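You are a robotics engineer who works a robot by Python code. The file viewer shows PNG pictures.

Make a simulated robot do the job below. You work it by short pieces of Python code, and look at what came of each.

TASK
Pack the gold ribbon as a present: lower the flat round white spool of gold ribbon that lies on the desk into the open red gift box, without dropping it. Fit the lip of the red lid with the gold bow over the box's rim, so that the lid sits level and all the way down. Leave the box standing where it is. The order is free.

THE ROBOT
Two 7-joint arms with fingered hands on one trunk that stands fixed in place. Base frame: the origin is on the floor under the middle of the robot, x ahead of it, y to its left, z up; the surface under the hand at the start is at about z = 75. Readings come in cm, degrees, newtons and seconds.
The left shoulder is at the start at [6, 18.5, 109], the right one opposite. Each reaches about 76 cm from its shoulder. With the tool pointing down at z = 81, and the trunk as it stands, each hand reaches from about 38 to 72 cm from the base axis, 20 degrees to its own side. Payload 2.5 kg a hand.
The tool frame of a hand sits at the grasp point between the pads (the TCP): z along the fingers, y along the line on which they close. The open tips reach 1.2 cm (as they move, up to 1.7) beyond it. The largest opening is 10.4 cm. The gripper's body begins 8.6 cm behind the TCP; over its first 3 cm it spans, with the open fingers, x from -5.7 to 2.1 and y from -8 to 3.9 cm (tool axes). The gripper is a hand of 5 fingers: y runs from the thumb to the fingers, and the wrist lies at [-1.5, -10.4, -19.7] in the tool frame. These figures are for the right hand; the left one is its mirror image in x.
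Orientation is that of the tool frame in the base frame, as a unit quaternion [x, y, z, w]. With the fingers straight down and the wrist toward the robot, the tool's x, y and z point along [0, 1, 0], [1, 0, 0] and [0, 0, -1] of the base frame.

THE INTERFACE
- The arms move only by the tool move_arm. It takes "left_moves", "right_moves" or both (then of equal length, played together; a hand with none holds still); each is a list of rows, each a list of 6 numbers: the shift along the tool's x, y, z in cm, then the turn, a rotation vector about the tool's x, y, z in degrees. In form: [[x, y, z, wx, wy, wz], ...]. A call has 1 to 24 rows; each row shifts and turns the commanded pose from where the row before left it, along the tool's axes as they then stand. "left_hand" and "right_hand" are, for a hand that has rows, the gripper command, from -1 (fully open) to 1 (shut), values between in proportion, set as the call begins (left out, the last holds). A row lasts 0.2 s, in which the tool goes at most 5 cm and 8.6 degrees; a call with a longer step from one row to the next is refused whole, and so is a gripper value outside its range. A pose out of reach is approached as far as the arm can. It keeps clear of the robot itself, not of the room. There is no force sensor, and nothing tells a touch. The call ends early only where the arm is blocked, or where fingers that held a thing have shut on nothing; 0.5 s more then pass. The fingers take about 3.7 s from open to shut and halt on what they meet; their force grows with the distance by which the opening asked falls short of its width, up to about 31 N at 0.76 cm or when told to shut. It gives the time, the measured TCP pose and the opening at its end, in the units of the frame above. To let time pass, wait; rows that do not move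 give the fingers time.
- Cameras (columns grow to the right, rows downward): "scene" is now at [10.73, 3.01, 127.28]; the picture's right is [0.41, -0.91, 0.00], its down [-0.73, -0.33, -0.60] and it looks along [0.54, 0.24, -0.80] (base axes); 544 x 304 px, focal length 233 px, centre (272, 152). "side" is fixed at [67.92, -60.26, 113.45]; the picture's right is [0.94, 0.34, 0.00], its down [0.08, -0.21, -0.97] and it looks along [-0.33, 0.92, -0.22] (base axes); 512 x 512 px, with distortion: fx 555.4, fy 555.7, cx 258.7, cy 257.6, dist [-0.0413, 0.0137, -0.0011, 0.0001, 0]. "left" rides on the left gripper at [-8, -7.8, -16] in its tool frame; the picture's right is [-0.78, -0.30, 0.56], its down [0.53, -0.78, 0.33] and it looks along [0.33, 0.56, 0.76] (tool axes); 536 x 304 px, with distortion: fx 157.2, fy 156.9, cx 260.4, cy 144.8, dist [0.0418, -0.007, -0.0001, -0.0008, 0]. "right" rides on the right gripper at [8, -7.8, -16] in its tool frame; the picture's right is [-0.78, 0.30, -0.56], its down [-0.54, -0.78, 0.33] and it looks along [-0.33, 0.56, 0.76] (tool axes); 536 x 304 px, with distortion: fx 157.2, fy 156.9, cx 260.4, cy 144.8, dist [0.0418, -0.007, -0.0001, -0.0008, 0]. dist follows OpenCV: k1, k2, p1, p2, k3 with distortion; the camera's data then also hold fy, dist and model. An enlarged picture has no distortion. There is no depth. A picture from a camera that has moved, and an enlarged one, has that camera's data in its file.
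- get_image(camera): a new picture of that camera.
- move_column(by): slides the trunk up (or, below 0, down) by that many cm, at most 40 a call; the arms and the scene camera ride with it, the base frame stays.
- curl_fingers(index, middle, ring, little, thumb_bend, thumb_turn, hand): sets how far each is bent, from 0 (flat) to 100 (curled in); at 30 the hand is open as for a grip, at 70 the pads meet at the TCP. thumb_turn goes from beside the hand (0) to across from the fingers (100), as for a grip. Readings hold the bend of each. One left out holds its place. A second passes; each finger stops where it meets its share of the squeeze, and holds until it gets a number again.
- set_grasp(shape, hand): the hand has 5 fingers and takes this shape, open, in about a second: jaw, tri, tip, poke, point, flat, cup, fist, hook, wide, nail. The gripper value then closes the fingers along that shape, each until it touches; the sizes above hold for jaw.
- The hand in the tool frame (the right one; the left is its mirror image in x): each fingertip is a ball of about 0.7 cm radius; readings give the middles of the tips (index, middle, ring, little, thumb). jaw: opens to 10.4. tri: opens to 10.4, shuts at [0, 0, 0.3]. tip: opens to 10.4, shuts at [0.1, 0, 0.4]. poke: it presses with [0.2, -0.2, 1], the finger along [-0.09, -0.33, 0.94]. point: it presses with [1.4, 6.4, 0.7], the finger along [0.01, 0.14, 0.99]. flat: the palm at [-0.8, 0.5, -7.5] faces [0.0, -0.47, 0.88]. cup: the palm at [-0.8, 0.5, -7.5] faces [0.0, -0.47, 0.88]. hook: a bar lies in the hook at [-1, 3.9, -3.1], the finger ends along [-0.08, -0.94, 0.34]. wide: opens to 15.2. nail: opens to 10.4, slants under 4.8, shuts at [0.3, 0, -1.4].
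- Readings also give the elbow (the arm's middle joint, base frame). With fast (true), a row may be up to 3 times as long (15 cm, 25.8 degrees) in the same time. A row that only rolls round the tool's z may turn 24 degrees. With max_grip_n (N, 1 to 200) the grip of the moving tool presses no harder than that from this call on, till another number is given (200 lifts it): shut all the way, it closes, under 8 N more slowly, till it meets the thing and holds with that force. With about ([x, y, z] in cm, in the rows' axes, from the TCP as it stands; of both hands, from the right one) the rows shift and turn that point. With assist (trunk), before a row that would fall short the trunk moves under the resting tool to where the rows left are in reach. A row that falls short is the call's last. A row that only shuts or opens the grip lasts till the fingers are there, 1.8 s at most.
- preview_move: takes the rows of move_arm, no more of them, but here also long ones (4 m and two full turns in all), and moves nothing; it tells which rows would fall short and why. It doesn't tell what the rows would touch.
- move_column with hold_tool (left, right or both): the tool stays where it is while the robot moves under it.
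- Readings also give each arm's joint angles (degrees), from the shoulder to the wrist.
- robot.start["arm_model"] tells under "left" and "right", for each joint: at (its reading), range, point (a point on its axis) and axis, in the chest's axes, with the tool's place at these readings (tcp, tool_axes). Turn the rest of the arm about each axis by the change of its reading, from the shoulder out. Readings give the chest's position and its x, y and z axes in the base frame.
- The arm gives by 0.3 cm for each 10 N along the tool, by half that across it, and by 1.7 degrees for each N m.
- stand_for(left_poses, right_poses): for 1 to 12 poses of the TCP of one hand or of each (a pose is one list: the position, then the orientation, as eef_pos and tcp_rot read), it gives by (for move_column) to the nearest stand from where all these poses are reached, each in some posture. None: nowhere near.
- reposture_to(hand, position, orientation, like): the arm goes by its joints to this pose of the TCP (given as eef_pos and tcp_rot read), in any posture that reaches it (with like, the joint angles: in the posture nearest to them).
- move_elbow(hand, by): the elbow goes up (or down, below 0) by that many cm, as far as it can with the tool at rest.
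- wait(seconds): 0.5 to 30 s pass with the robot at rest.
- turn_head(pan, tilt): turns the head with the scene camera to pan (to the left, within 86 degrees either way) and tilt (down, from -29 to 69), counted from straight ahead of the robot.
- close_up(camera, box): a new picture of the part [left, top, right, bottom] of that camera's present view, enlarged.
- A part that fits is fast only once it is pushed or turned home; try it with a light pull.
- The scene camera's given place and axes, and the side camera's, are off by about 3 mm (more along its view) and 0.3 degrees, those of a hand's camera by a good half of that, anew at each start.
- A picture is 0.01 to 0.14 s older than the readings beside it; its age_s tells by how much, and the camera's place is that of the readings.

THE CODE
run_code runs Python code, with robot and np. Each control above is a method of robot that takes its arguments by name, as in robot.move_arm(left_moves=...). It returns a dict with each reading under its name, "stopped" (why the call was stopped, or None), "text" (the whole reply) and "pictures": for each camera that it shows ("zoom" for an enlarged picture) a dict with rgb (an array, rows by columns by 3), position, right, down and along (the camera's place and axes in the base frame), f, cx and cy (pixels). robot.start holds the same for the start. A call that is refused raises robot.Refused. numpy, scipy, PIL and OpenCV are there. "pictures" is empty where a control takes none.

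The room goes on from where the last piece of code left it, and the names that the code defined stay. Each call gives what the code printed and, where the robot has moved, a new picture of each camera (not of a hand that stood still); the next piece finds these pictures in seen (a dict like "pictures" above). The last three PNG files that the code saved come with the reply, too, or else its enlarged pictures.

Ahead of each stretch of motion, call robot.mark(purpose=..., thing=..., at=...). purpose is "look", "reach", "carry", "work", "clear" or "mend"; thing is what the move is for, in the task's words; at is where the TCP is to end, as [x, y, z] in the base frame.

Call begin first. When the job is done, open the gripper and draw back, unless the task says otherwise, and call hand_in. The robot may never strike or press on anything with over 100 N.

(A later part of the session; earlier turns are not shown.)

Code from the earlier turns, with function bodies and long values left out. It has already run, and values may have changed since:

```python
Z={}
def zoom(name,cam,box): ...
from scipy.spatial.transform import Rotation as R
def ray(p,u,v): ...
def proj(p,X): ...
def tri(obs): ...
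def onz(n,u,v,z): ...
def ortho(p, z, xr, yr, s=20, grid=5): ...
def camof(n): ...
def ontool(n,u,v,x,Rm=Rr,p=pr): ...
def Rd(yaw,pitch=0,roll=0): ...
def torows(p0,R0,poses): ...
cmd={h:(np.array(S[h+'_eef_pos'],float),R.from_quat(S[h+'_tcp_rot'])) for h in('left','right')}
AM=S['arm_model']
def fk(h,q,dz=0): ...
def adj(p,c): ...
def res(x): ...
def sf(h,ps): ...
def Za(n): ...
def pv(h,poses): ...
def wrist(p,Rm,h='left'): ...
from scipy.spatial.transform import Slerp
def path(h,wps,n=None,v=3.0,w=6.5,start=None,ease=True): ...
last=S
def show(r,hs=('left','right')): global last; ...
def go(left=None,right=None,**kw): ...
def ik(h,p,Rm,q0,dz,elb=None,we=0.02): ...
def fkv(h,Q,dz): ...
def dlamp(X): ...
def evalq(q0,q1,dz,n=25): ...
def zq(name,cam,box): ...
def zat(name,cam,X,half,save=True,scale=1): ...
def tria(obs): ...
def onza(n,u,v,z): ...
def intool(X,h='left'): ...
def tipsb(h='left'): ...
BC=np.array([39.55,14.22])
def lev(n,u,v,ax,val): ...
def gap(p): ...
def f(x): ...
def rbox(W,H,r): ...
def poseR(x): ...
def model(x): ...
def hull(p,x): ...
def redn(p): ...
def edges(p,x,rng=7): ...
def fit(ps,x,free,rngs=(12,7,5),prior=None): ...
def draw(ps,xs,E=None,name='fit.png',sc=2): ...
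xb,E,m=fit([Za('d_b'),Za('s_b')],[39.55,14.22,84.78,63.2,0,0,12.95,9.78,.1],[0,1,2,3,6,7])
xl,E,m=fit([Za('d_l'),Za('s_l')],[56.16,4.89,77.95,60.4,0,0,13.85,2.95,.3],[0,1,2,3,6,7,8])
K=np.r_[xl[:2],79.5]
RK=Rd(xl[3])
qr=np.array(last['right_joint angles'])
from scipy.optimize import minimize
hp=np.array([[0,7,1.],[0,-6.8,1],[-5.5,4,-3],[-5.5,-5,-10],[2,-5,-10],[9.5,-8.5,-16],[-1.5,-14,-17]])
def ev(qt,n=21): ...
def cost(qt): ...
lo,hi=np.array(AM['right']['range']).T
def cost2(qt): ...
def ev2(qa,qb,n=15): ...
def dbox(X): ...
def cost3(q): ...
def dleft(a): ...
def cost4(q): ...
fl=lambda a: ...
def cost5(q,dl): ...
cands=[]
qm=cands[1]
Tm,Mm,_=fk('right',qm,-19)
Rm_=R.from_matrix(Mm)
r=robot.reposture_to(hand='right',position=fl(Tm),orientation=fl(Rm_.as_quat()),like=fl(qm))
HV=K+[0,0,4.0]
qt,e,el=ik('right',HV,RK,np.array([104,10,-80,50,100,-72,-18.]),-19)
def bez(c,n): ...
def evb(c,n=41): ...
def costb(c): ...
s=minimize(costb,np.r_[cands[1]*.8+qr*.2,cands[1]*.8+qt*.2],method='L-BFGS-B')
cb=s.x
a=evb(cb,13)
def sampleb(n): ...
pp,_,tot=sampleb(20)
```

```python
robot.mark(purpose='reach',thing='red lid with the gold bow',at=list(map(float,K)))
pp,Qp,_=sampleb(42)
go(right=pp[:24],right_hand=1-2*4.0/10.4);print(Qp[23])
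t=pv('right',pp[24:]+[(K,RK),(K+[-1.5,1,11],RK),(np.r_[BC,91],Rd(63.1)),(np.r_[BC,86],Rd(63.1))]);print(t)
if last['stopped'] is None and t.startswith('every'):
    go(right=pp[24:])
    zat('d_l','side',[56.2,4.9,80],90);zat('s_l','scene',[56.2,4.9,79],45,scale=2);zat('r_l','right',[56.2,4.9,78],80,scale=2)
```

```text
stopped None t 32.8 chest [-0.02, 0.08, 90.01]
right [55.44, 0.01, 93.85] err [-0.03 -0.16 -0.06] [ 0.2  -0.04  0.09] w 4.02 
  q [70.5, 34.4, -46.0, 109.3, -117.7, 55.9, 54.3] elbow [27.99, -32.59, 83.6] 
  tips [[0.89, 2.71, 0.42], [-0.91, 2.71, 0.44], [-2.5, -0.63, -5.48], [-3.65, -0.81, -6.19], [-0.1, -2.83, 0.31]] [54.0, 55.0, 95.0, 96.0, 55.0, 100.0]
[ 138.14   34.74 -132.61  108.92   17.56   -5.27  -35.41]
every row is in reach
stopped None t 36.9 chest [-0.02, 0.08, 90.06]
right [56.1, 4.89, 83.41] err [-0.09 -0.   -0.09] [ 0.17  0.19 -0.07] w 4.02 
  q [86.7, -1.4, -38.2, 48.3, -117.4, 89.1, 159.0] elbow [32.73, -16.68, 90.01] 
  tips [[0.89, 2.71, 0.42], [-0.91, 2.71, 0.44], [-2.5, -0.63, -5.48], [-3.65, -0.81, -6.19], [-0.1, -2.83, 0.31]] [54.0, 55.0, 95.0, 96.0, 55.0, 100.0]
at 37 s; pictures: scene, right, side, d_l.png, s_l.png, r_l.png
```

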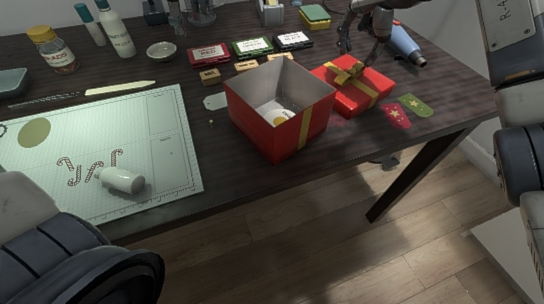

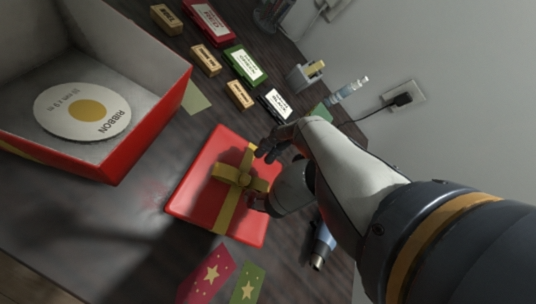

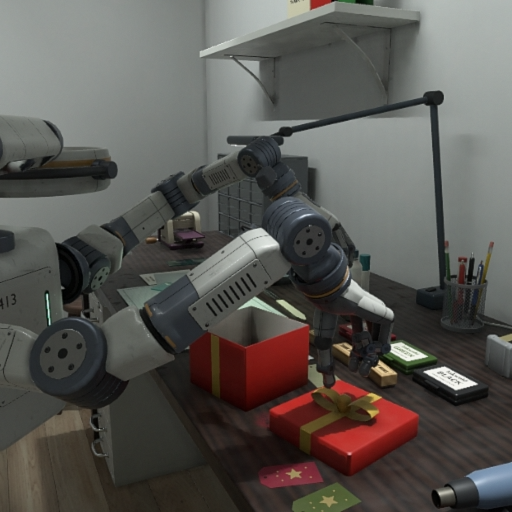

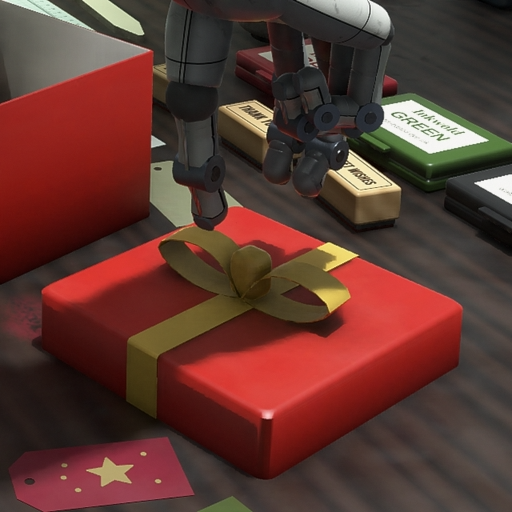

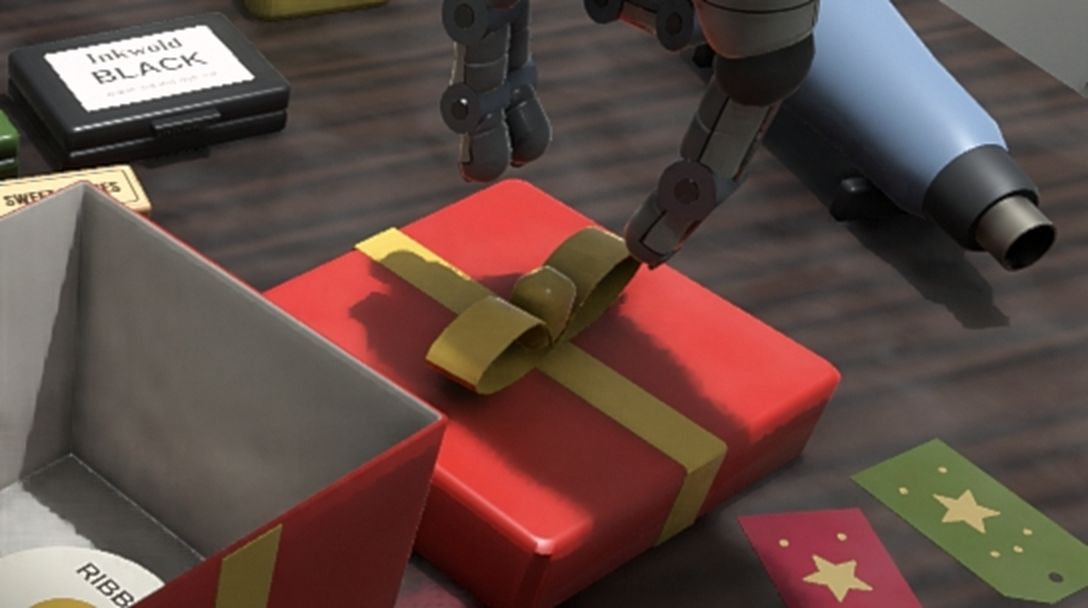

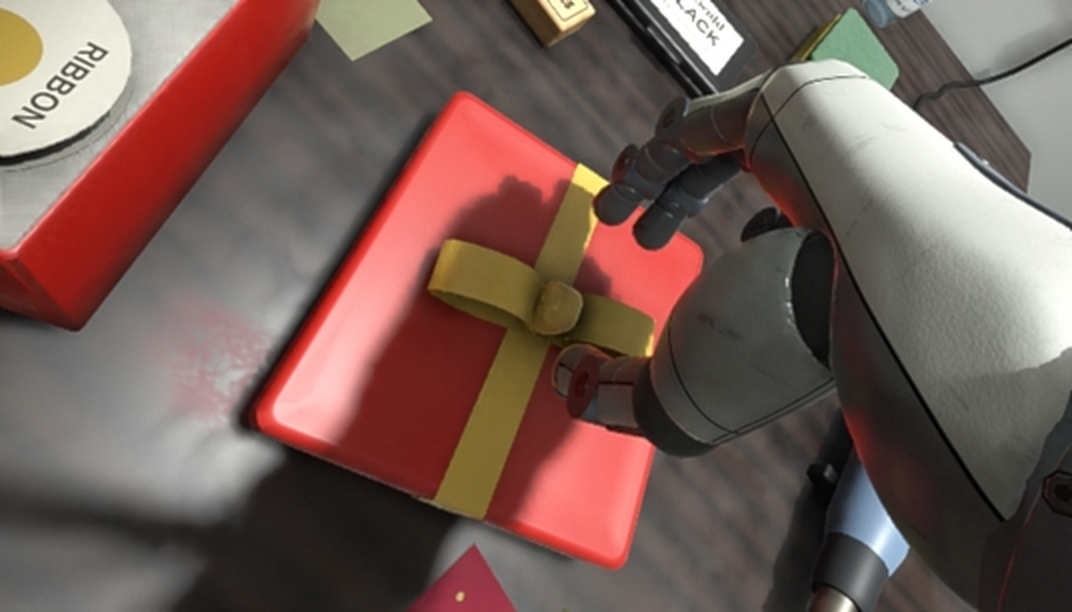

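```python
qr=np.array(last['right_joint angles'])
SR=np.array([6,-18.5,90.])
rg0=[list(r) for r in AM['right']['range']]
AM['right']['range']=[[-400,400]]*7
for p in [K,K+[-1,.5,10.5],np.r_[(K[:2]+BC)/2,90.5],np.r_[BC,90.5],np.r_[BC,86.3]]:
    Rm=RK if p[0]>45 else Rd(63.1)
    W=wrist(p,Rm,'right');ax=(W-SR)/np.linalg.norm(W-SR);o=np.cross(ax,[0,0,1]);o/=np.linalg.norm(o);up=np.cross(o,ax);rad=np.sqrt(26.6**2-(np.linalg.norm(W-SR)/2)**2)
    print(p);q=qr
    for sw in (-80,-60,-45,-20,20,50,70,90):
        q,e,el=ik('right',p,Rm,q,-19,elb=(W+SR)/2+rad*(o*np.cos(np.radians(sw))+up*np.sin(np.radians(sw))),we=.1);print('  ',sw,q.round(0),el.round(0))
AM['right']['range']=rg0
for yw in (60,63.1,66):
    pc=[(K,RK),(K+[0,0,5],RK)]+path('right',[(K+[-2,1,11],RK),(np.r_[BC,90.7],Rd(yw))],start=(K+[0,0,5],RK))+[(np.r_[BC,88],Rd(yw)),(np.r_[BC,86],Rd(yw))]
    print(yw,pv('right',pc))
print(tipsb('right'))
print('thumb',tria([('d_l',209,208),('s_l',327,119)]),'idx',tria([('d_l',281,166),('s_l',243,77.5)]),'mid',tria([('d_l',310,179),('s_l',263.5,70)]))
print(fit([Za('d_l'),Za('s_l')],xl,[0,1,3])[0],fit([Z['r_l']],xl,[0,1,3])[0])
```

```text
[56.19  4.89 79.5 ]
   -80 [  75.  -11.  -13.   53. -145.   96.  150.] [ 32. -13.  85.]
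   -60 [  78.   -3.  -31.   53. -128.   90.  157.] [ 33. -16.  86.]
   -45 [  82.    2.  -44.   53. -114.   84.  160.] [ 33. -18.  88.]
   -20 [ 91.   8. -67.  53. -93.  73. 163.] [ 33. -20.  91.]
   20 [ 109.    9. -106.   53.  -54.   56.  157.] [ 32. -21.  98.]
   50 [ 120.    3. -134.   53.  -19.   48.  144.] [ 30. -18. 102.]
   70 [ 125.   -5. -152.   53.    7.   47.  131.] [ 29. -15. 104.]
   90 [ 128.  -13. -170.   53.   33.   50.  120.] [ 28. -12. 105.]
[55.19  5.39 90.  ]
   -80 [  94.  -14.   -9.   38. -145.  100.  152.] [ 32. -12.  94.]
   -60 [  96.   -8.  -26.   38. -126.   96.  156.] [ 32. -14.  95.]
   -45 [  99.   -4.  -40.   38. -112.   91.  159.] [ 32. -15.  96.]
   -20 [105.   1. -64.  38. -88.  83. 160.] [ 32. -17.  98.]
   20 [ 117.    2. -102.   38.  -49.   71.  155.] [ 30. -18. 102.]
   50 [ 126.   -2. -131.   38.  -18.   66.  146.] [ 29. -16. 105.]
   70 [ 130.   -7. -150.   38.    5.   65.  139.] [ 27. -14. 106.]
   90 [ 133.  -13. -168.   38.   26.   67.  132.] [ 27. -12. 106.]
[47.87  9.56 90.5 ]
   -80 [  84.  -20.  -11.   65. -147.  113.  166.] [31. -9. 89.]
   -60 [  87.  -10.  -27.   65. -128.  106.  175.] [ 32. -13.  90.]
   -45 [  92.   -4.  -39.   65. -114.   98.  179.] [ 33. -16.  92.]
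   -20 [102.   5. -61.  65. -93.  85. 182.] [ 32. -19.  96.]
   20 [122.   9. -97.  65. -58.  64. 177.] [ 29. -21. 104.]
   50 [ 137.    3. -125.   65.  -25.   53.  162.] [ 25. -18. 109.]
   70 [ 145.   -4. -142.   65.    0.   51.  149.] [ 23. -15. 111.]
   90 [ 150.  -13. -158.   65.   25.   53.  135.] [ 21. -12. 112.]
[39.55 14.22 90.5 ]
   -80 [  77.  -30.  -15.   81. -150.  121.  177.] [29. -5. 87.]
   -60 [  82.  -18.  -29.   81. -130.  113.  188.] [31. -9. 88.]
   -45 [  88.  -10.  -39.   81. -117.  105.  194.] [ 32. -13.  91.]
   -20 [100.   1. -57.  81. -97.  89. 198.] [ 32. -17.  96.]
   20 [124.   8. -90.  81. -66.  63. 194.] [ 28. -20. 105.]
   50 [ 143.    3. -115.   81.  -34.   48.  179.] [ 23. -18. 111.]
   70 [ 153.   -4. -131.   81.   -7.   43.  162.] [ 19. -15. 113.]
   90 [ 162.  -13. -145.   81.   22.   45.  143.] [ 16. -11. 114.]
[39.55 14.22 86.3 ]
   -80 [  68.  -28.  -20.   88. -151.  119.  176.] [29. -5. 83.]
   -60 [  75.  -16.  -33.   88. -131.  111.  188.] [ 31. -10.  85.]
   -45 [  81.   -8.  -42.   88. -119.  102.  194.] [ 32. -13.  87.]
   -20 [  94.    3.  -60.   88. -101.   86.  200.] [ 33. -18.  93.]
   20 [120.   9. -93.  88. -71.  58. 198.] [ 29. -21. 104.]
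   50 [ 140.    4. -117.   88.  -39.   40.  182.] [ 24. -19. 110.]
   70 [ 151.   -4. -132.   88.   -8.   35.  161.] [ 20. -15. 113.]
   90 [ 160.  -14. -145.   88.   26.   37.  137.] [ 16. -11. 114.]
60 every row is in reach
63.1 every row is in reach
66 every row is in reach
[[56.67  7.69 83.  ]
 [58.23  6.8  82.97]
 [57.98  3.09 88.88]
 [58.89  2.36 89.58]
 [54.79  2.38 83.1 ]]
thumb (array([54.67,  2.4 , 83.15]), array([0.06, 0.06])) idx (array([56.88,  7.73, 83.22]), array([0.08, 0.08])) mid (array([58.37,  6.83, 83.16]), array([0.1, 0.1]))
[56.18  4.89 78.1  60.44  0.    0.   13.78  3.34  0.29] [56.38  4.86 78.1  60.6   0.    0.   13.78  3.34  0.29]
at 37 s; pictures: scene, side
```

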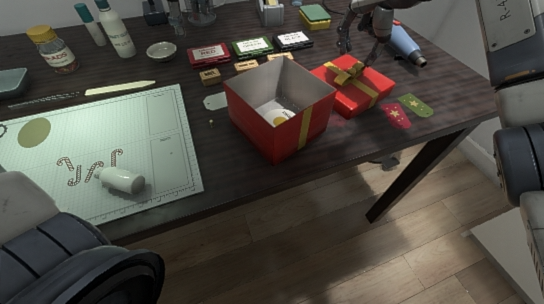

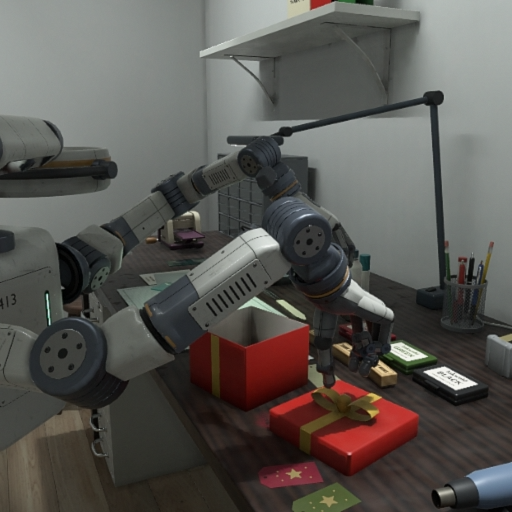

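```python
K=np.array([56.21,4.92,79.5])
go(right=[(K+[0,0,z],RK) for z in (3.3,2.2,1.1,.35,0)])
zq('d_l0','side',[260,345,430,485])
print(fit([Za('d_l0')],xl,[0,1,3])[0])
go(right=[cmd['right']],right_hand=1,max_grip_n=16)
print(tipsb('right'))
zat('d_l','side',[56.2,4.9,78],85);zat('s_l','scene',[56.2,4.9,77.5],40,scale=2);zat('r_l','right',[56.2,4.9,78],85,scale=2)
print(fit([Za('d_l'),Za('s_l')],xl,[0,1,2,3,4,5])[0],fit([Z['r_l']],xl,[0,1,3])[0])
```

```text
stopped None t 38.2 chest [-0.01, 0.08, 90.06]
right [56.17, 4.83, 79.49] err [-0.04 -0.09 -0.01] [0.   0.   0.04] w 4.02 
  q [80.5, 0.5, -39.9, 53.7, -118.5, 86.3, 159.6] elbow [32.75, -17.45, 87.01] 
  tips [[0.89, 2.71, 0.42], [-0.91, 2.71, 0.44], [-2.5, -0.63, -5.48], [-3.65, -0.81, -6.19], [-0.1, -2.83, 0.31]] [54.0, 55.0, 95.0, 96.0, 55.0, 100.0]
[56.18  4.88 78.1  60.42  0.    0.   13.78  3.34  0.29]
stopped None t 40.3 chest [-0.02, 0.08, 90.06]
right [56.15, 4.81, 79.52] err [-0.06 -0.11  0.02] [-0.08  0.14  0.04] w 1.12 
  q [80.5, 0.4, -39.8, 53.6, -118.4, 86.4, 159.6] elbow [32.75, -17.45, 87.01] 
  tips [[0.95, 1.13, 0.43], [-0.98, 1.3, 0.32], [-2.56, -0.66, -6.07], [-3.59, -0.66, -6.61], [-0.03, -1.15, 0.23]] [66.0, 66.0, 99.0, 99.0, 66.0, 100.0]
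[[55.88  6.26 79.09]
 [57.64  5.46 79.2 ]
 [58.07  2.98 85.59]
 [58.96  2.47 86.13]
 [55.61  3.79 79.29]]
[56.38  4.82 78.23 54.99  0.97 -0.55 13.78  3.34  0.29] [56.6   5.05 78.1  54.52  0.    0.   13.78  3.34  0.29]
at 40 s; pictures: scene, right, side, d_l.png, s_l.png, r_l.png
```

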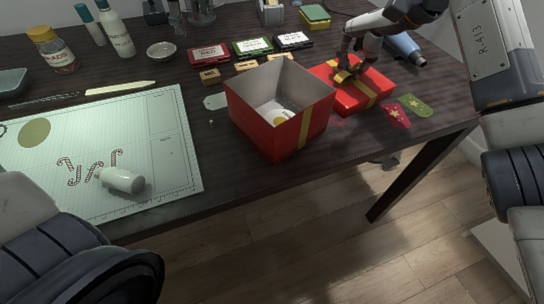

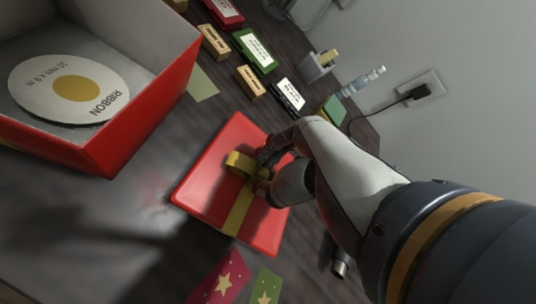

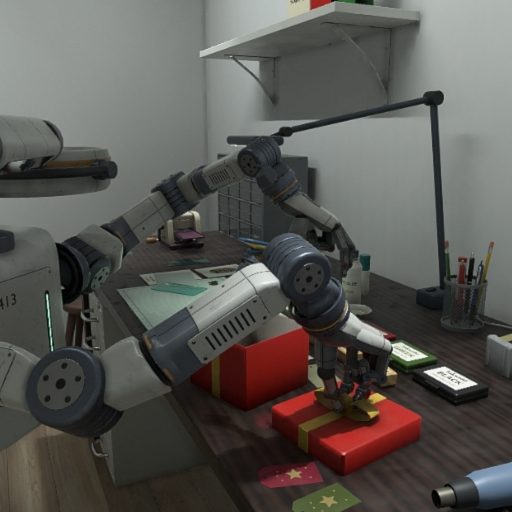

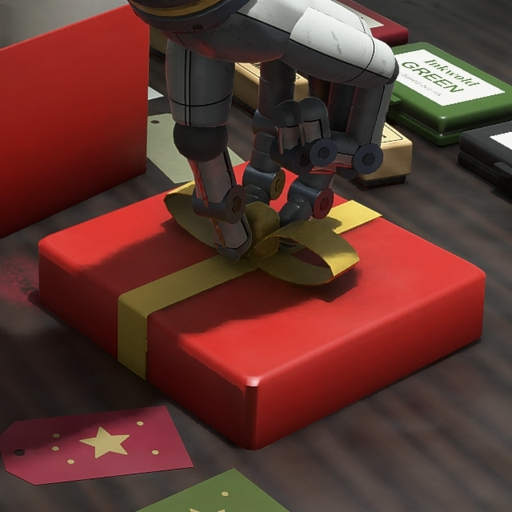

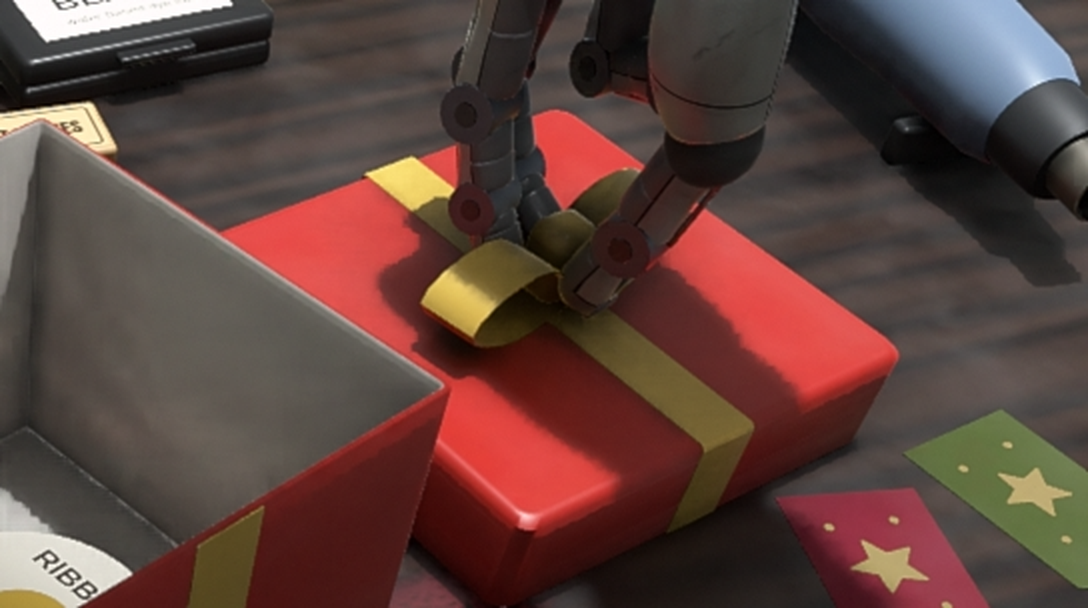

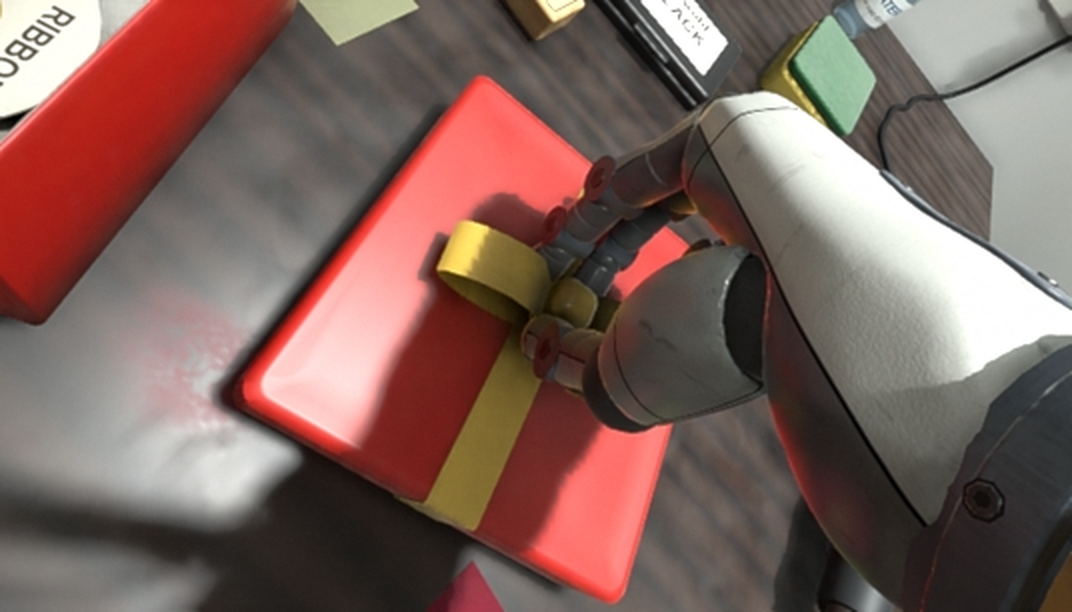

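```python
robot.mark(purpose='carry',thing='red lid with the gold bow',at=[39.3,14.2,86.5])
x1=fit([Za('d_l'),Za('s_l')],[56.38,4.82,78.23,55,1,-.5]+list(xl[6:]),[0,1,2,3,4,5])[0];print(x1)
go(right=[(K+[0,0,z],RK) for z in (.35,1.1,2.1,3.0)])
print(tipsb('right'))
zat('d_l','side',[56.2,4.9,80.5],88,False);zat('s_l','scene',[56.2,4.9,79.5],40,False);zat('r_l','right',[56.2,4.9,81],85,False)
ps=[Za('d_l'),Za('s_l')]
x2,E,m=fit(ps,x1+[0,0,3,0,0,0,0,0,0],[0,1,2,3,4,5],rngs=(16,10,6,5));print(x2,m,[len(e) for e in E]);draw(ps,[x2],E,'fl.png',sc=1)
print(fit([Z['r_l']],x2,[0,1,3])[0])
```

```text
[56.38  4.82 78.23 54.99  0.97 -0.55 13.78  3.34  0.29]
stopped None t 41.5 chest [-0.02, 0.08, 90.06]
right [56.22, 4.99, 82.49] err [ 0.01  0.07 -0.01] [-0.08  0.14  0.04] w 1.18 
  q [85.4, -1.0, -39.1, 49.5, -117.3, 88.2, 159.2] elbow [33.17, -16.82, 89.58] 
  tips [[0.95, 1.13, 0.43], [-0.98, 1.3, 0.32], [-2.55, -0.55, -6.45], [-3.68, -0.56, -7.0], [-0.02, -1.18, 0.3]] [67.0, 67.0, 100.0, 100.0, 66.0, 100.0]
[[55.95  6.44 82.06]
 [57.71  5.64 82.17]
 [58.18  3.26 88.94]
 [59.16  2.7  89.49]
 [55.65  3.95 82.19]]
[56.44  4.92 81.16 51.98  3.57 -1.73 13.78  3.34  0.29] 0.2433763082441942 [120, 115]
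[56.68  5.07 81.16 52.11  3.57 -1.73 13.78  3.34  0.29]
at 42 s; pictures: scene, right, side, fl.png
```

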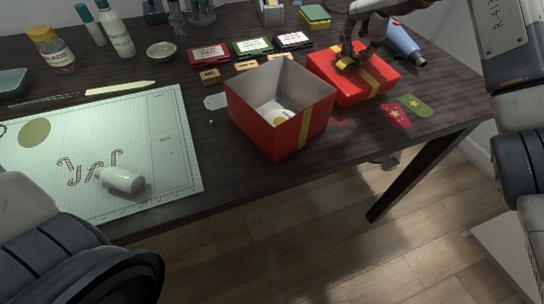

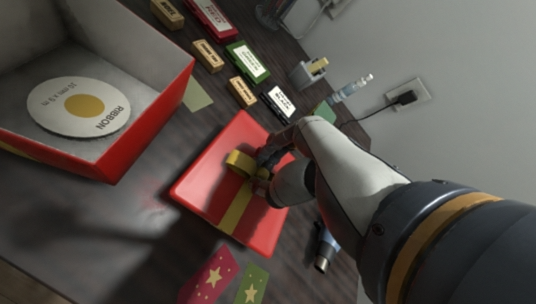

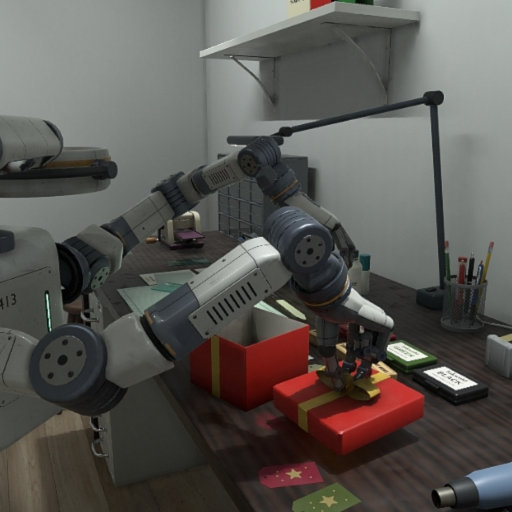

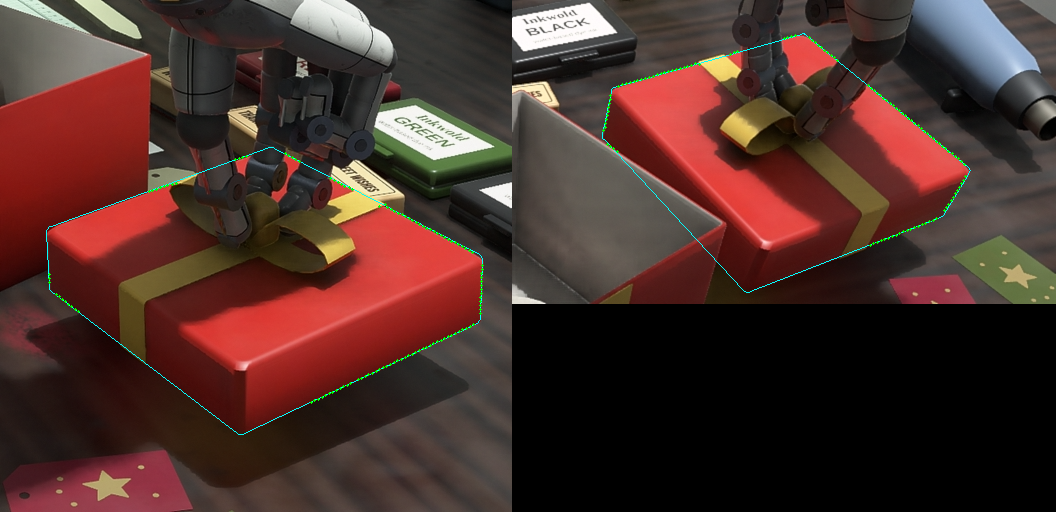

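```python
xb[2]=84.78;xb[7]=9.72
BC=xb[:2].copy();BY=xb[3]
def handfor(x,top):
    dR=R.from_euler('z',BY,degrees=True)*poseR(x).inv()
    return np.r_[BC,top]+dR.apply(cmd['right'][0]-x[:3]),dR*cmd['right'][1]
PH,RH=handfor(x2,89.2);print(PH)
mid=Slerp([0,1],R.concatenate([RK,RH]))
pc=path('right',[(K+[-.4,.2,8.3],mid(.4)),(K+[-3.2,1.8,11.2],mid(.7)),(PH+[3,-1.7,.35],RH),(PH,RH)],v=1.9)
t=pv('right',pc+[(PH-[0,0,2],RH),(PH-[0,0,4.8],RH)]);print(len(pc),t)
def lidnow(x0,name='fl.png'):
    c=np.r_[BC,83.5]
    zat('d_l','side',c,80,False);zat('s_l','scene',np.r_[BC,84.5],70,False)
    ps=[Za('d_l'),Za('s_l')]
    x,E,m=fit(ps,x0,[0,1,2,3,4,5],rngs=(16,10,6,5));print('lid',x,m,[len(e) for e in E])
    b,Eb,m=fit(ps,xb,[0,1,3],rngs=(6,5));print('box',b,m,[len(e) for e in Eb])
    draw(ps[:1],[x],E[:1],'f1.png');draw(ps[1:],[x],E[1:],'f2.png')
    return x,b
if t.startswith('every'):
    go(right=pc)
    x3,b3=lidnow(np.r_[BC,89.2,BY,0,0,xl[6:]])
```

```text
[39.29 14.26 90.54]
18 every row is in reach
stopped None t 45.6 chest [-0.07, 0.09, 90.04]
right [39.28, 14.14, 90.44] err [-0.01 -0.12 -0.1 ] [ 0.03 -0.16 -0.06] w 1.12 
  q [135.7, 2.5, -107.7, 74.2, -38.5, 58.1, 172.1] elbow [25.18, -17.63, 108.74] 
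  tips [[0.9, 0.99, 0.43], [-0.98, 1.3, 0.32], [-2.55, -0.36, -6.45], [-3.68, -0.56, -7.0], [-0.02, -1.18, 0.3]] [68.0, 67.0, 100.0, 100.0, 66.0, 100.0]
lid [39.41 14.25 89.23 63.78  1.7   0.71 13.78  3.34  0.29] 0.3611052964324444 [167, 63]
box [39.49 14.24 84.78 63.05  0.    0.   13.04  9.72  0.1 ] 0.18648115571579638 [144, 65]
at 46 s; pictures: scene, right, side, f1.png, f2.png
```

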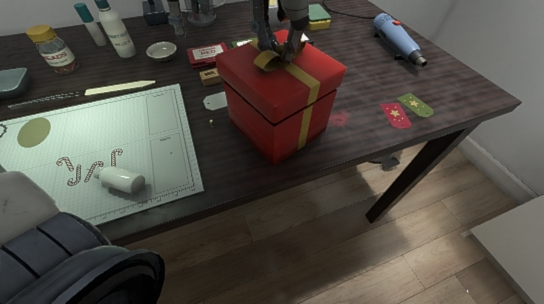

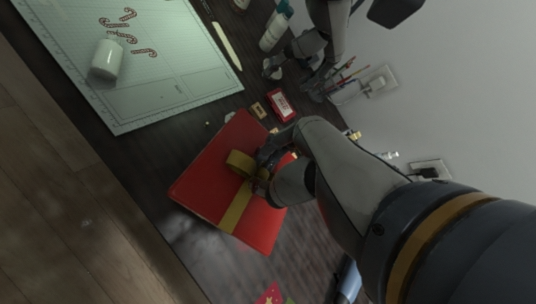

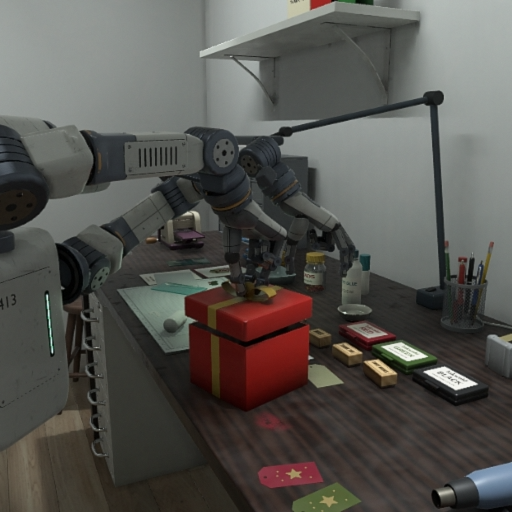

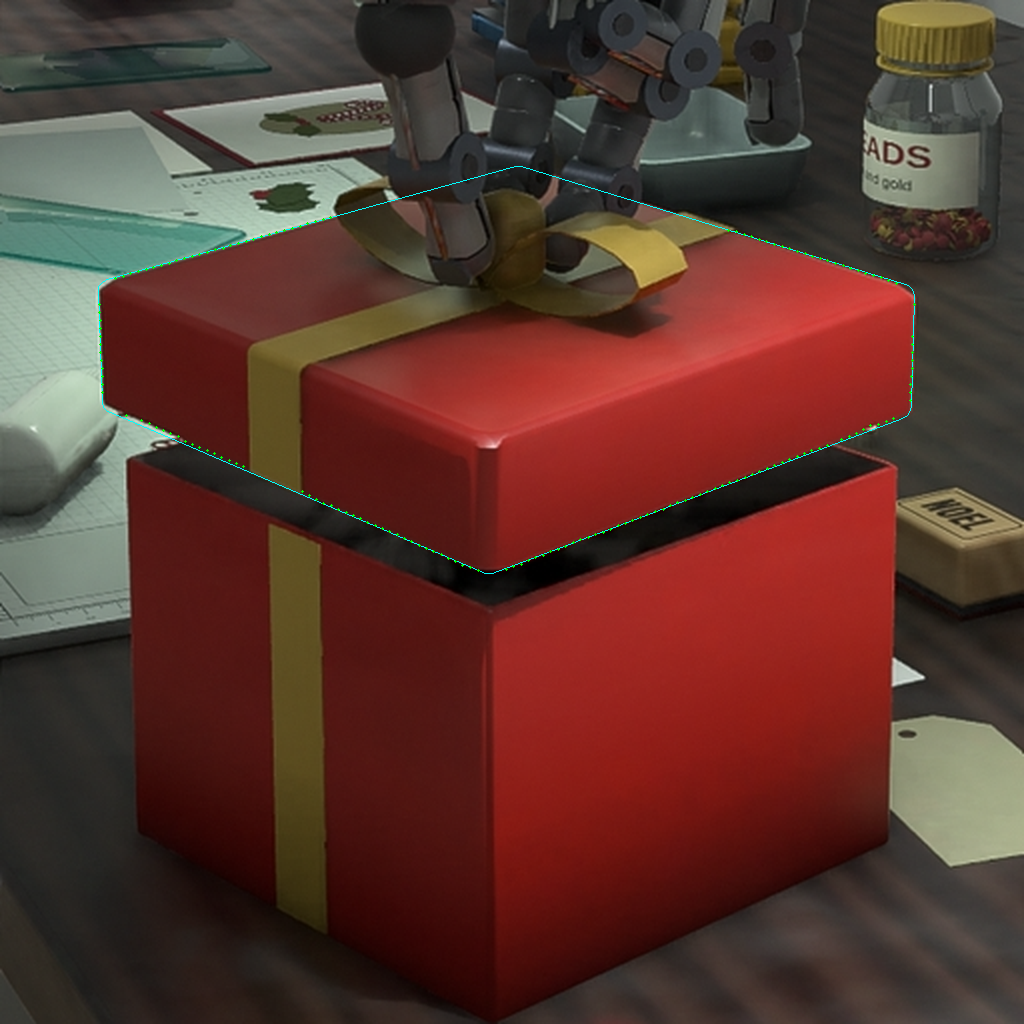

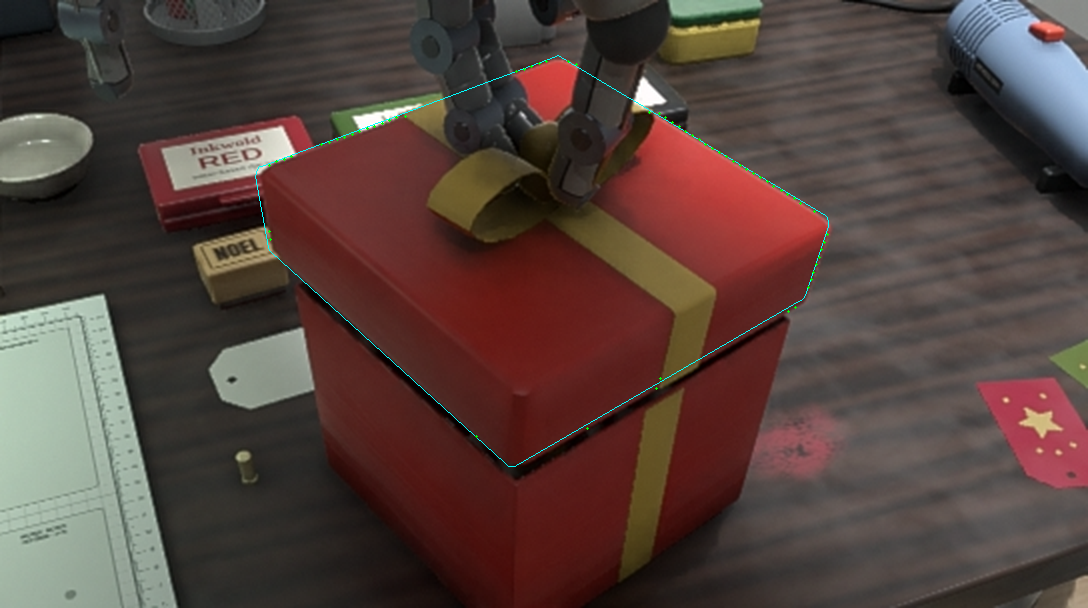

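```python
def fine(x0,zc=86.5):
    Rb=R.from_euler('z',BY,degrees=True);cs={k:np.r_[BC,zc]+Rb.apply([6.0*a,6.0*b,0]) for k,(a,b) in dict(A=(1,-1),B=(-1,-1),C=(-1,1),D=(1,1)).items()}
    ns=[]
    for k in 'CBA': zat('d_'+k,'side',cs[k],42,False);ns.append('d_'+k)
    for k in 'DCB': zat('s_'+k,'scene',cs[k],30,False);ns.append('s_'+k)
    ps=[Za(n) for n in ns]
    x,E,m=fit(ps,x0,[0,1,2,3,4,5],rngs=(16,10,7));print('lid',x,m,[len(e) for e in E],'bottom',x[:3]+poseR(x).apply([0,0,-3.1]))
    b,Eb,m=fit(ps,xb,[0,1],rngs=(8,6));print('box',b,m,[len(e) for e in Eb])
    draw(ps[:3],[x],E[:3],'f1.png',1);draw(ps[3:],[x],E[3:],'f2.png',1)
    return x,b
x4,b4=fine(x3)
zq('l_l','left',[390,60,536,304]);zat('r_l','right',np.r_[BC,89],90,False)
for n in('l_l','r_l'):
    x,E,m=fit([Z[n]],x4,[0,1,3]);print(n,x,m,len(E[0]))
print('r 6dof',fit([Z['r_l']],x4,[0,1,2,3,4,5])[0])
draw([Z['l_l'],Z['r_l']],[x4],None,'f3.png',1)
```

```text
lid [39.35 14.15 89.24 64.09  1.78  0.6  13.78  3.34  0.29] 0.5148600787118838 [93, 115, 140, 42, 105, 98] bottom [39.31 14.24 86.14]
box [39.51 14.21 84.78 63.09  0.    0.   13.04  9.72  0.1 ] 0.25162764471583365 [45, 0, 23, 26, 107, 22]
l_l [39.41 14.5  89.24 63.67  1.78  0.6  13.78  3.34  0.29] 0.30941746118787705 69
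r_l [39.74 14.3  89.24 63.8   1.78  0.6  13.78  3.34  0.29] 0.3872082359401219 116
r 6dof [39.78 14.26 89.1  63.88  2.56  0.99 13.78  3.34  0.29]
at 46 s; pictures: f1.png, f2.png, f3.png
```

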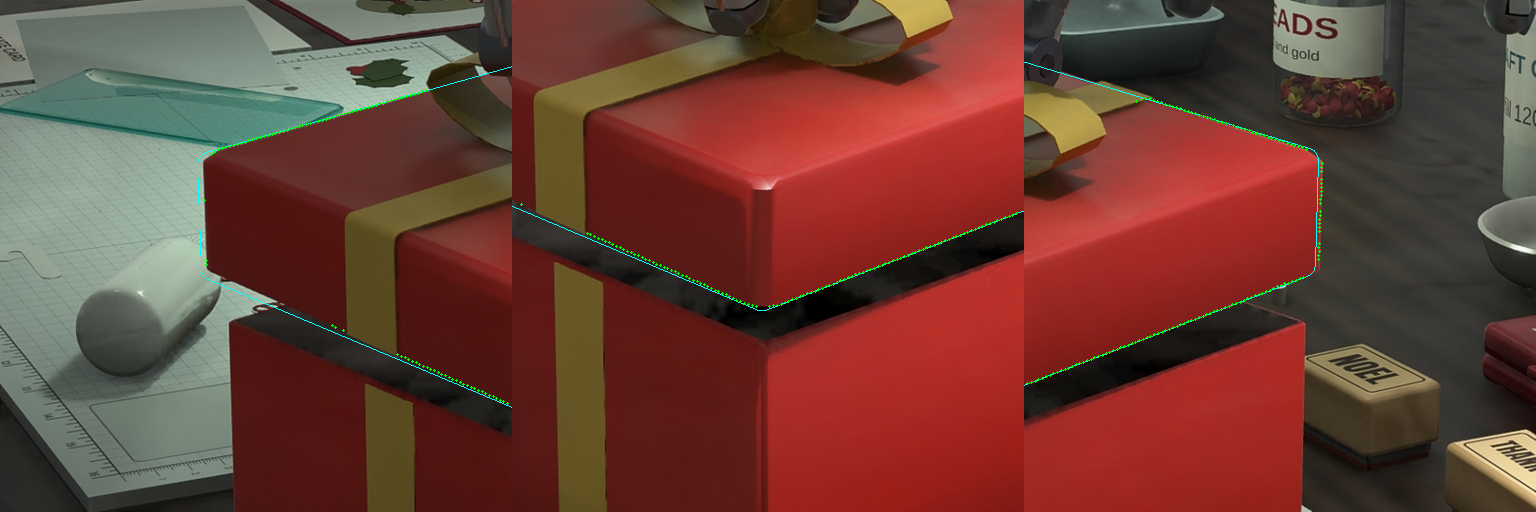

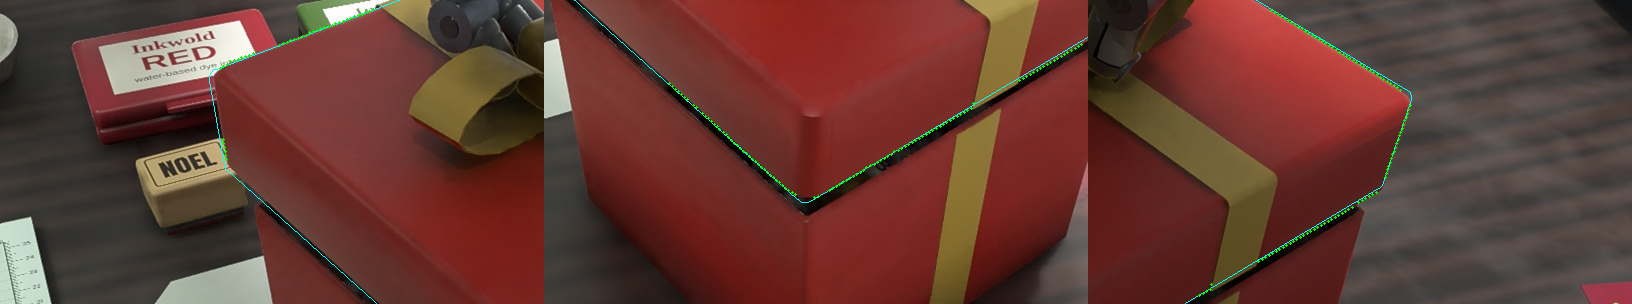

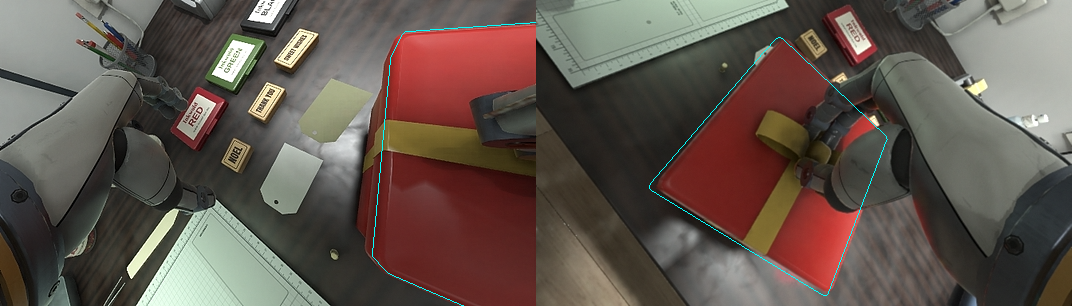

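```python
x5=np.r_[39.41,14.22,89.23,63.8,1.8,.68,xl[6:]]
P2,R2=handfor(x5,88.25)
pc=path('right',[(P2,R2)],n=3);t=pv('right',pc+[(P2-[0,0,3.8],R2)]);print(t)
if t.startswith('every'):
    go(right=pc)
    x6,b6=lidnow(np.r_[BC,88.25,BY,0,0,xl[6:]])
    zat('r_l','right',np.r_[BC,88],90,False);print('r 6dof',fit([Z['r_l']],x6,[0,1,2,3,4,5])[0])
```

```text
every row is in reach
stopped None t 46.7 chest [-0.07, 0.09, 90.04]
right [39.4, 14.16, 89.49] err [ 0.04 -0.15 -0.07] [-0.05  0.34  0.08] w 1.12 
  q [135.7, 1.1, -108.8, 74.4, -39.3, 58.0, 173.0] elbow [25.5, -17.06, 109.15] 
  tips [[0.9, 0.99, 0.43], [-0.98, 1.3, 0.32], [-2.55, -0.36, -6.45], [-3.68, -0.56, -7.0], [-0.02, -1.18, 0.3]] [68.0, 67.0, 100.0, 100.0, 66.0, 100.0]
lid [39.5  14.2  88.26 62.56  0.    0.28 13.78  3.34  0.29] 0.2882665998089422 [82, 62]
box [39.49 14.23 84.78 63.05  0.    0.   13.04  9.72  0.1 ] 0.1623908648645056 [146, 63]
r 6dof [39.76 14.36 87.94 63.18  0.3   0.46 13.78  3.34  0.29]
at 47 s; pictures: scene, right, side, f1.png, f2.png
```

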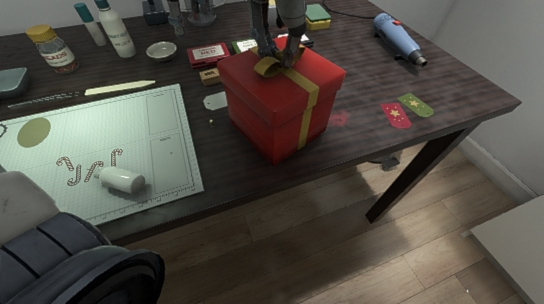

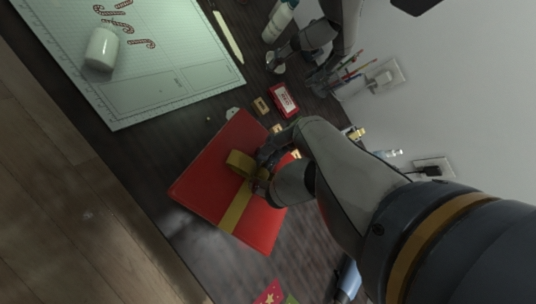

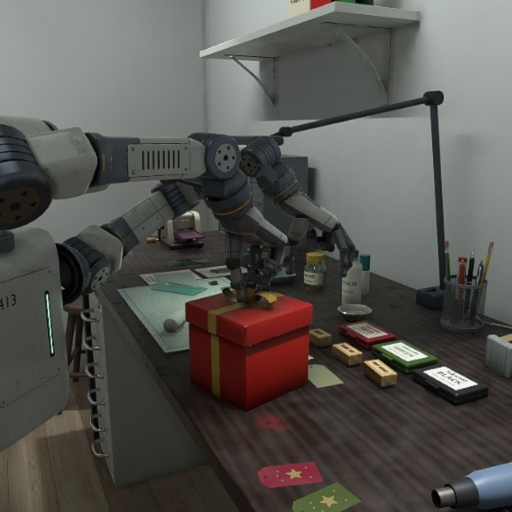

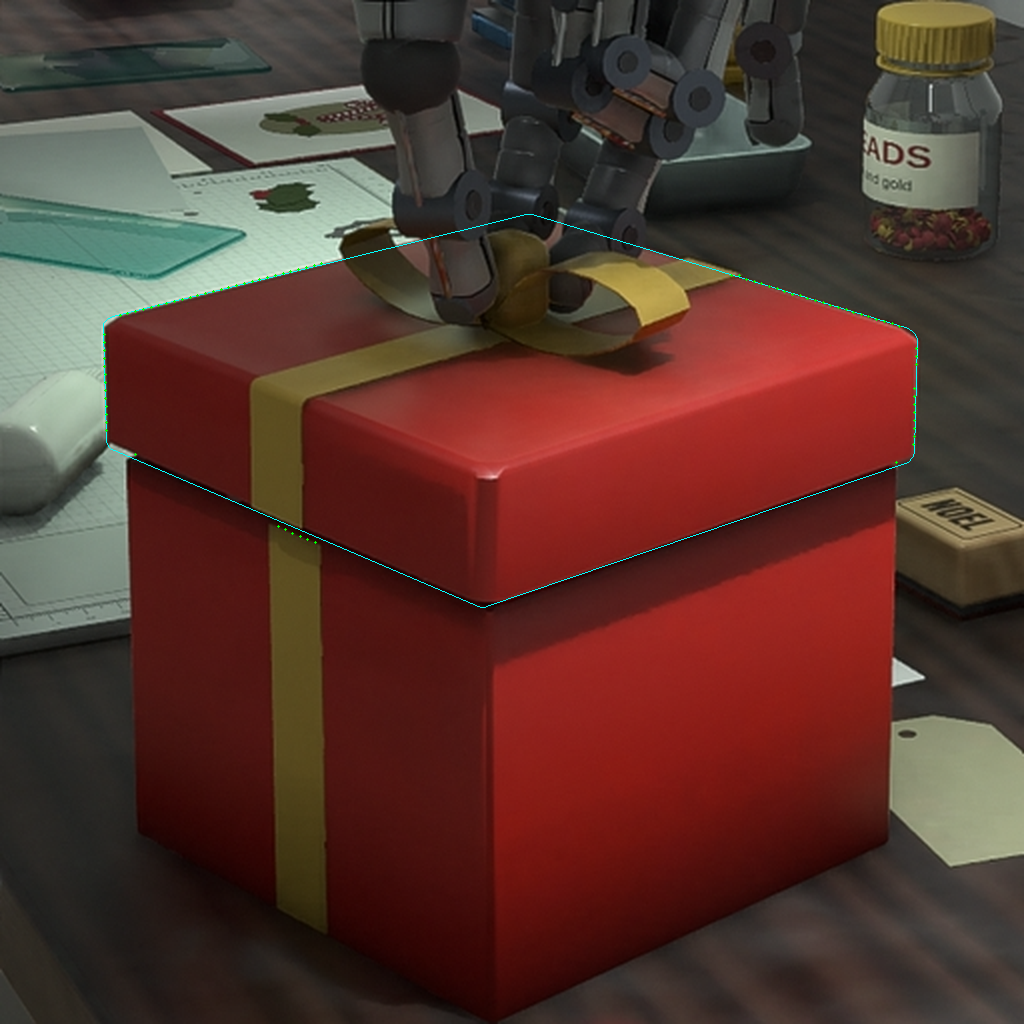

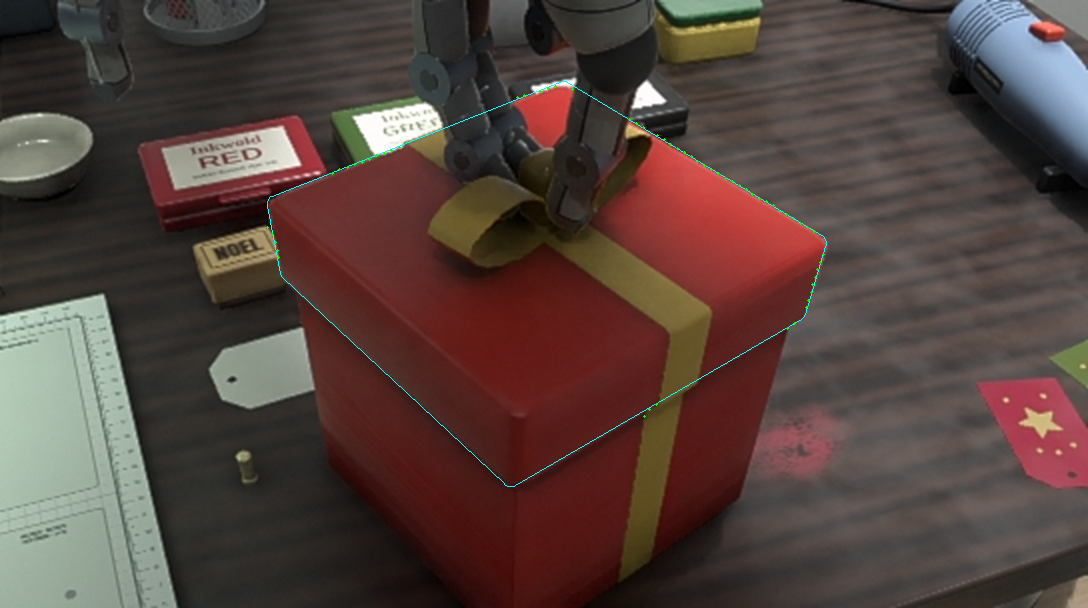

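```python
R3=R.from_euler('z',.5,degrees=True)*R2
robot.mark(purpose='carry',thing='red lid with the gold bow',at=fl(P2-[0,0,3.3]))
go(right=[(P2-[0,0,d],R3) for d in (.1,.35,.7,1.1,1.4)])
x7,b7=lidnow(np.r_[BC,86.85,BY,0,0,xl[6:]])
if abs(x7[2]-86.85)<.2 and np.abs(x7[4:6]).max()<1.5 and np.linalg.norm(b7[:2]-BC)<.2:
    go(right=[(P2-[0,0,d],R3) for d in (1.8,2.3,2.75,3.05,3.25)])
    x8,b8=lidnow(np.r_[BC,85.05,BY,0,0,xl[6:]])
```

```text
stopped None t 48.0 chest [-0.0, -0.08, 89.99]
right [39.21, 14.34, 88.13] err [-0.15  0.03 -0.03] [ 0.12 -0.02  0.07] w 1.12 
  q [136.1, 1.2, -110.9, 77.1, -38.5, 54.4, 172.5] elbow [25.36, -16.9, 108.91] 
  tips [[0.9, 0.99, 0.43], [-0.98, 1.3, 0.32], [-2.55, -0.36, -6.45], [-3.68, -0.56, -7.0], [-0.02, -1.18, 0.3]] [68.0, 67.0, 100.0, 100.0, 66.0, 100.0]
lid [39.43 14.29 86.9  62.99 -0.28 -0.13 13.78  3.34  0.29] 0.40894879968817577 [79, 56]
box [39.49 14.23 84.78 63.06  0.    0.   13.04  9.72  0.1 ] 0.17774130816224343 [136, 60]
stopped None t 49.2 chest [-0.01, -0.09, 89.98]
right [39.5, 14.25, 86.35] err [ 0.14 -0.06  0.04] [ 0.31 -0.28  0.08] w 1.1 
  q [135.1, 1.5, -112.3, 79.6, -39.7, 51.3, 173.1] elbow [25.53, -17.46, 108.52] 
  tips [[1.04, 1.02, 0.38], [-0.91, 1.21, 0.31], [-2.55, -0.36, -6.45], [-3.68, -0.56, -7.0], [0.09, -1.19, 0.37]] [68.0, 67.0, 100.0, 100.0, 66.0, 100.0]
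lid [39.59 14.23 85.21 63.02 -0.37 -0.31 13.78  3.34  0.29] 0.23995142310420903 [75, 69]
box [39.49 14.24 84.78 63.12  0.    0.   13.04  9.72  0.1 ] 0.09512413188963365 [117, 55]
at 49 s; pictures: scene, right, side, f1.png, f2.png
```

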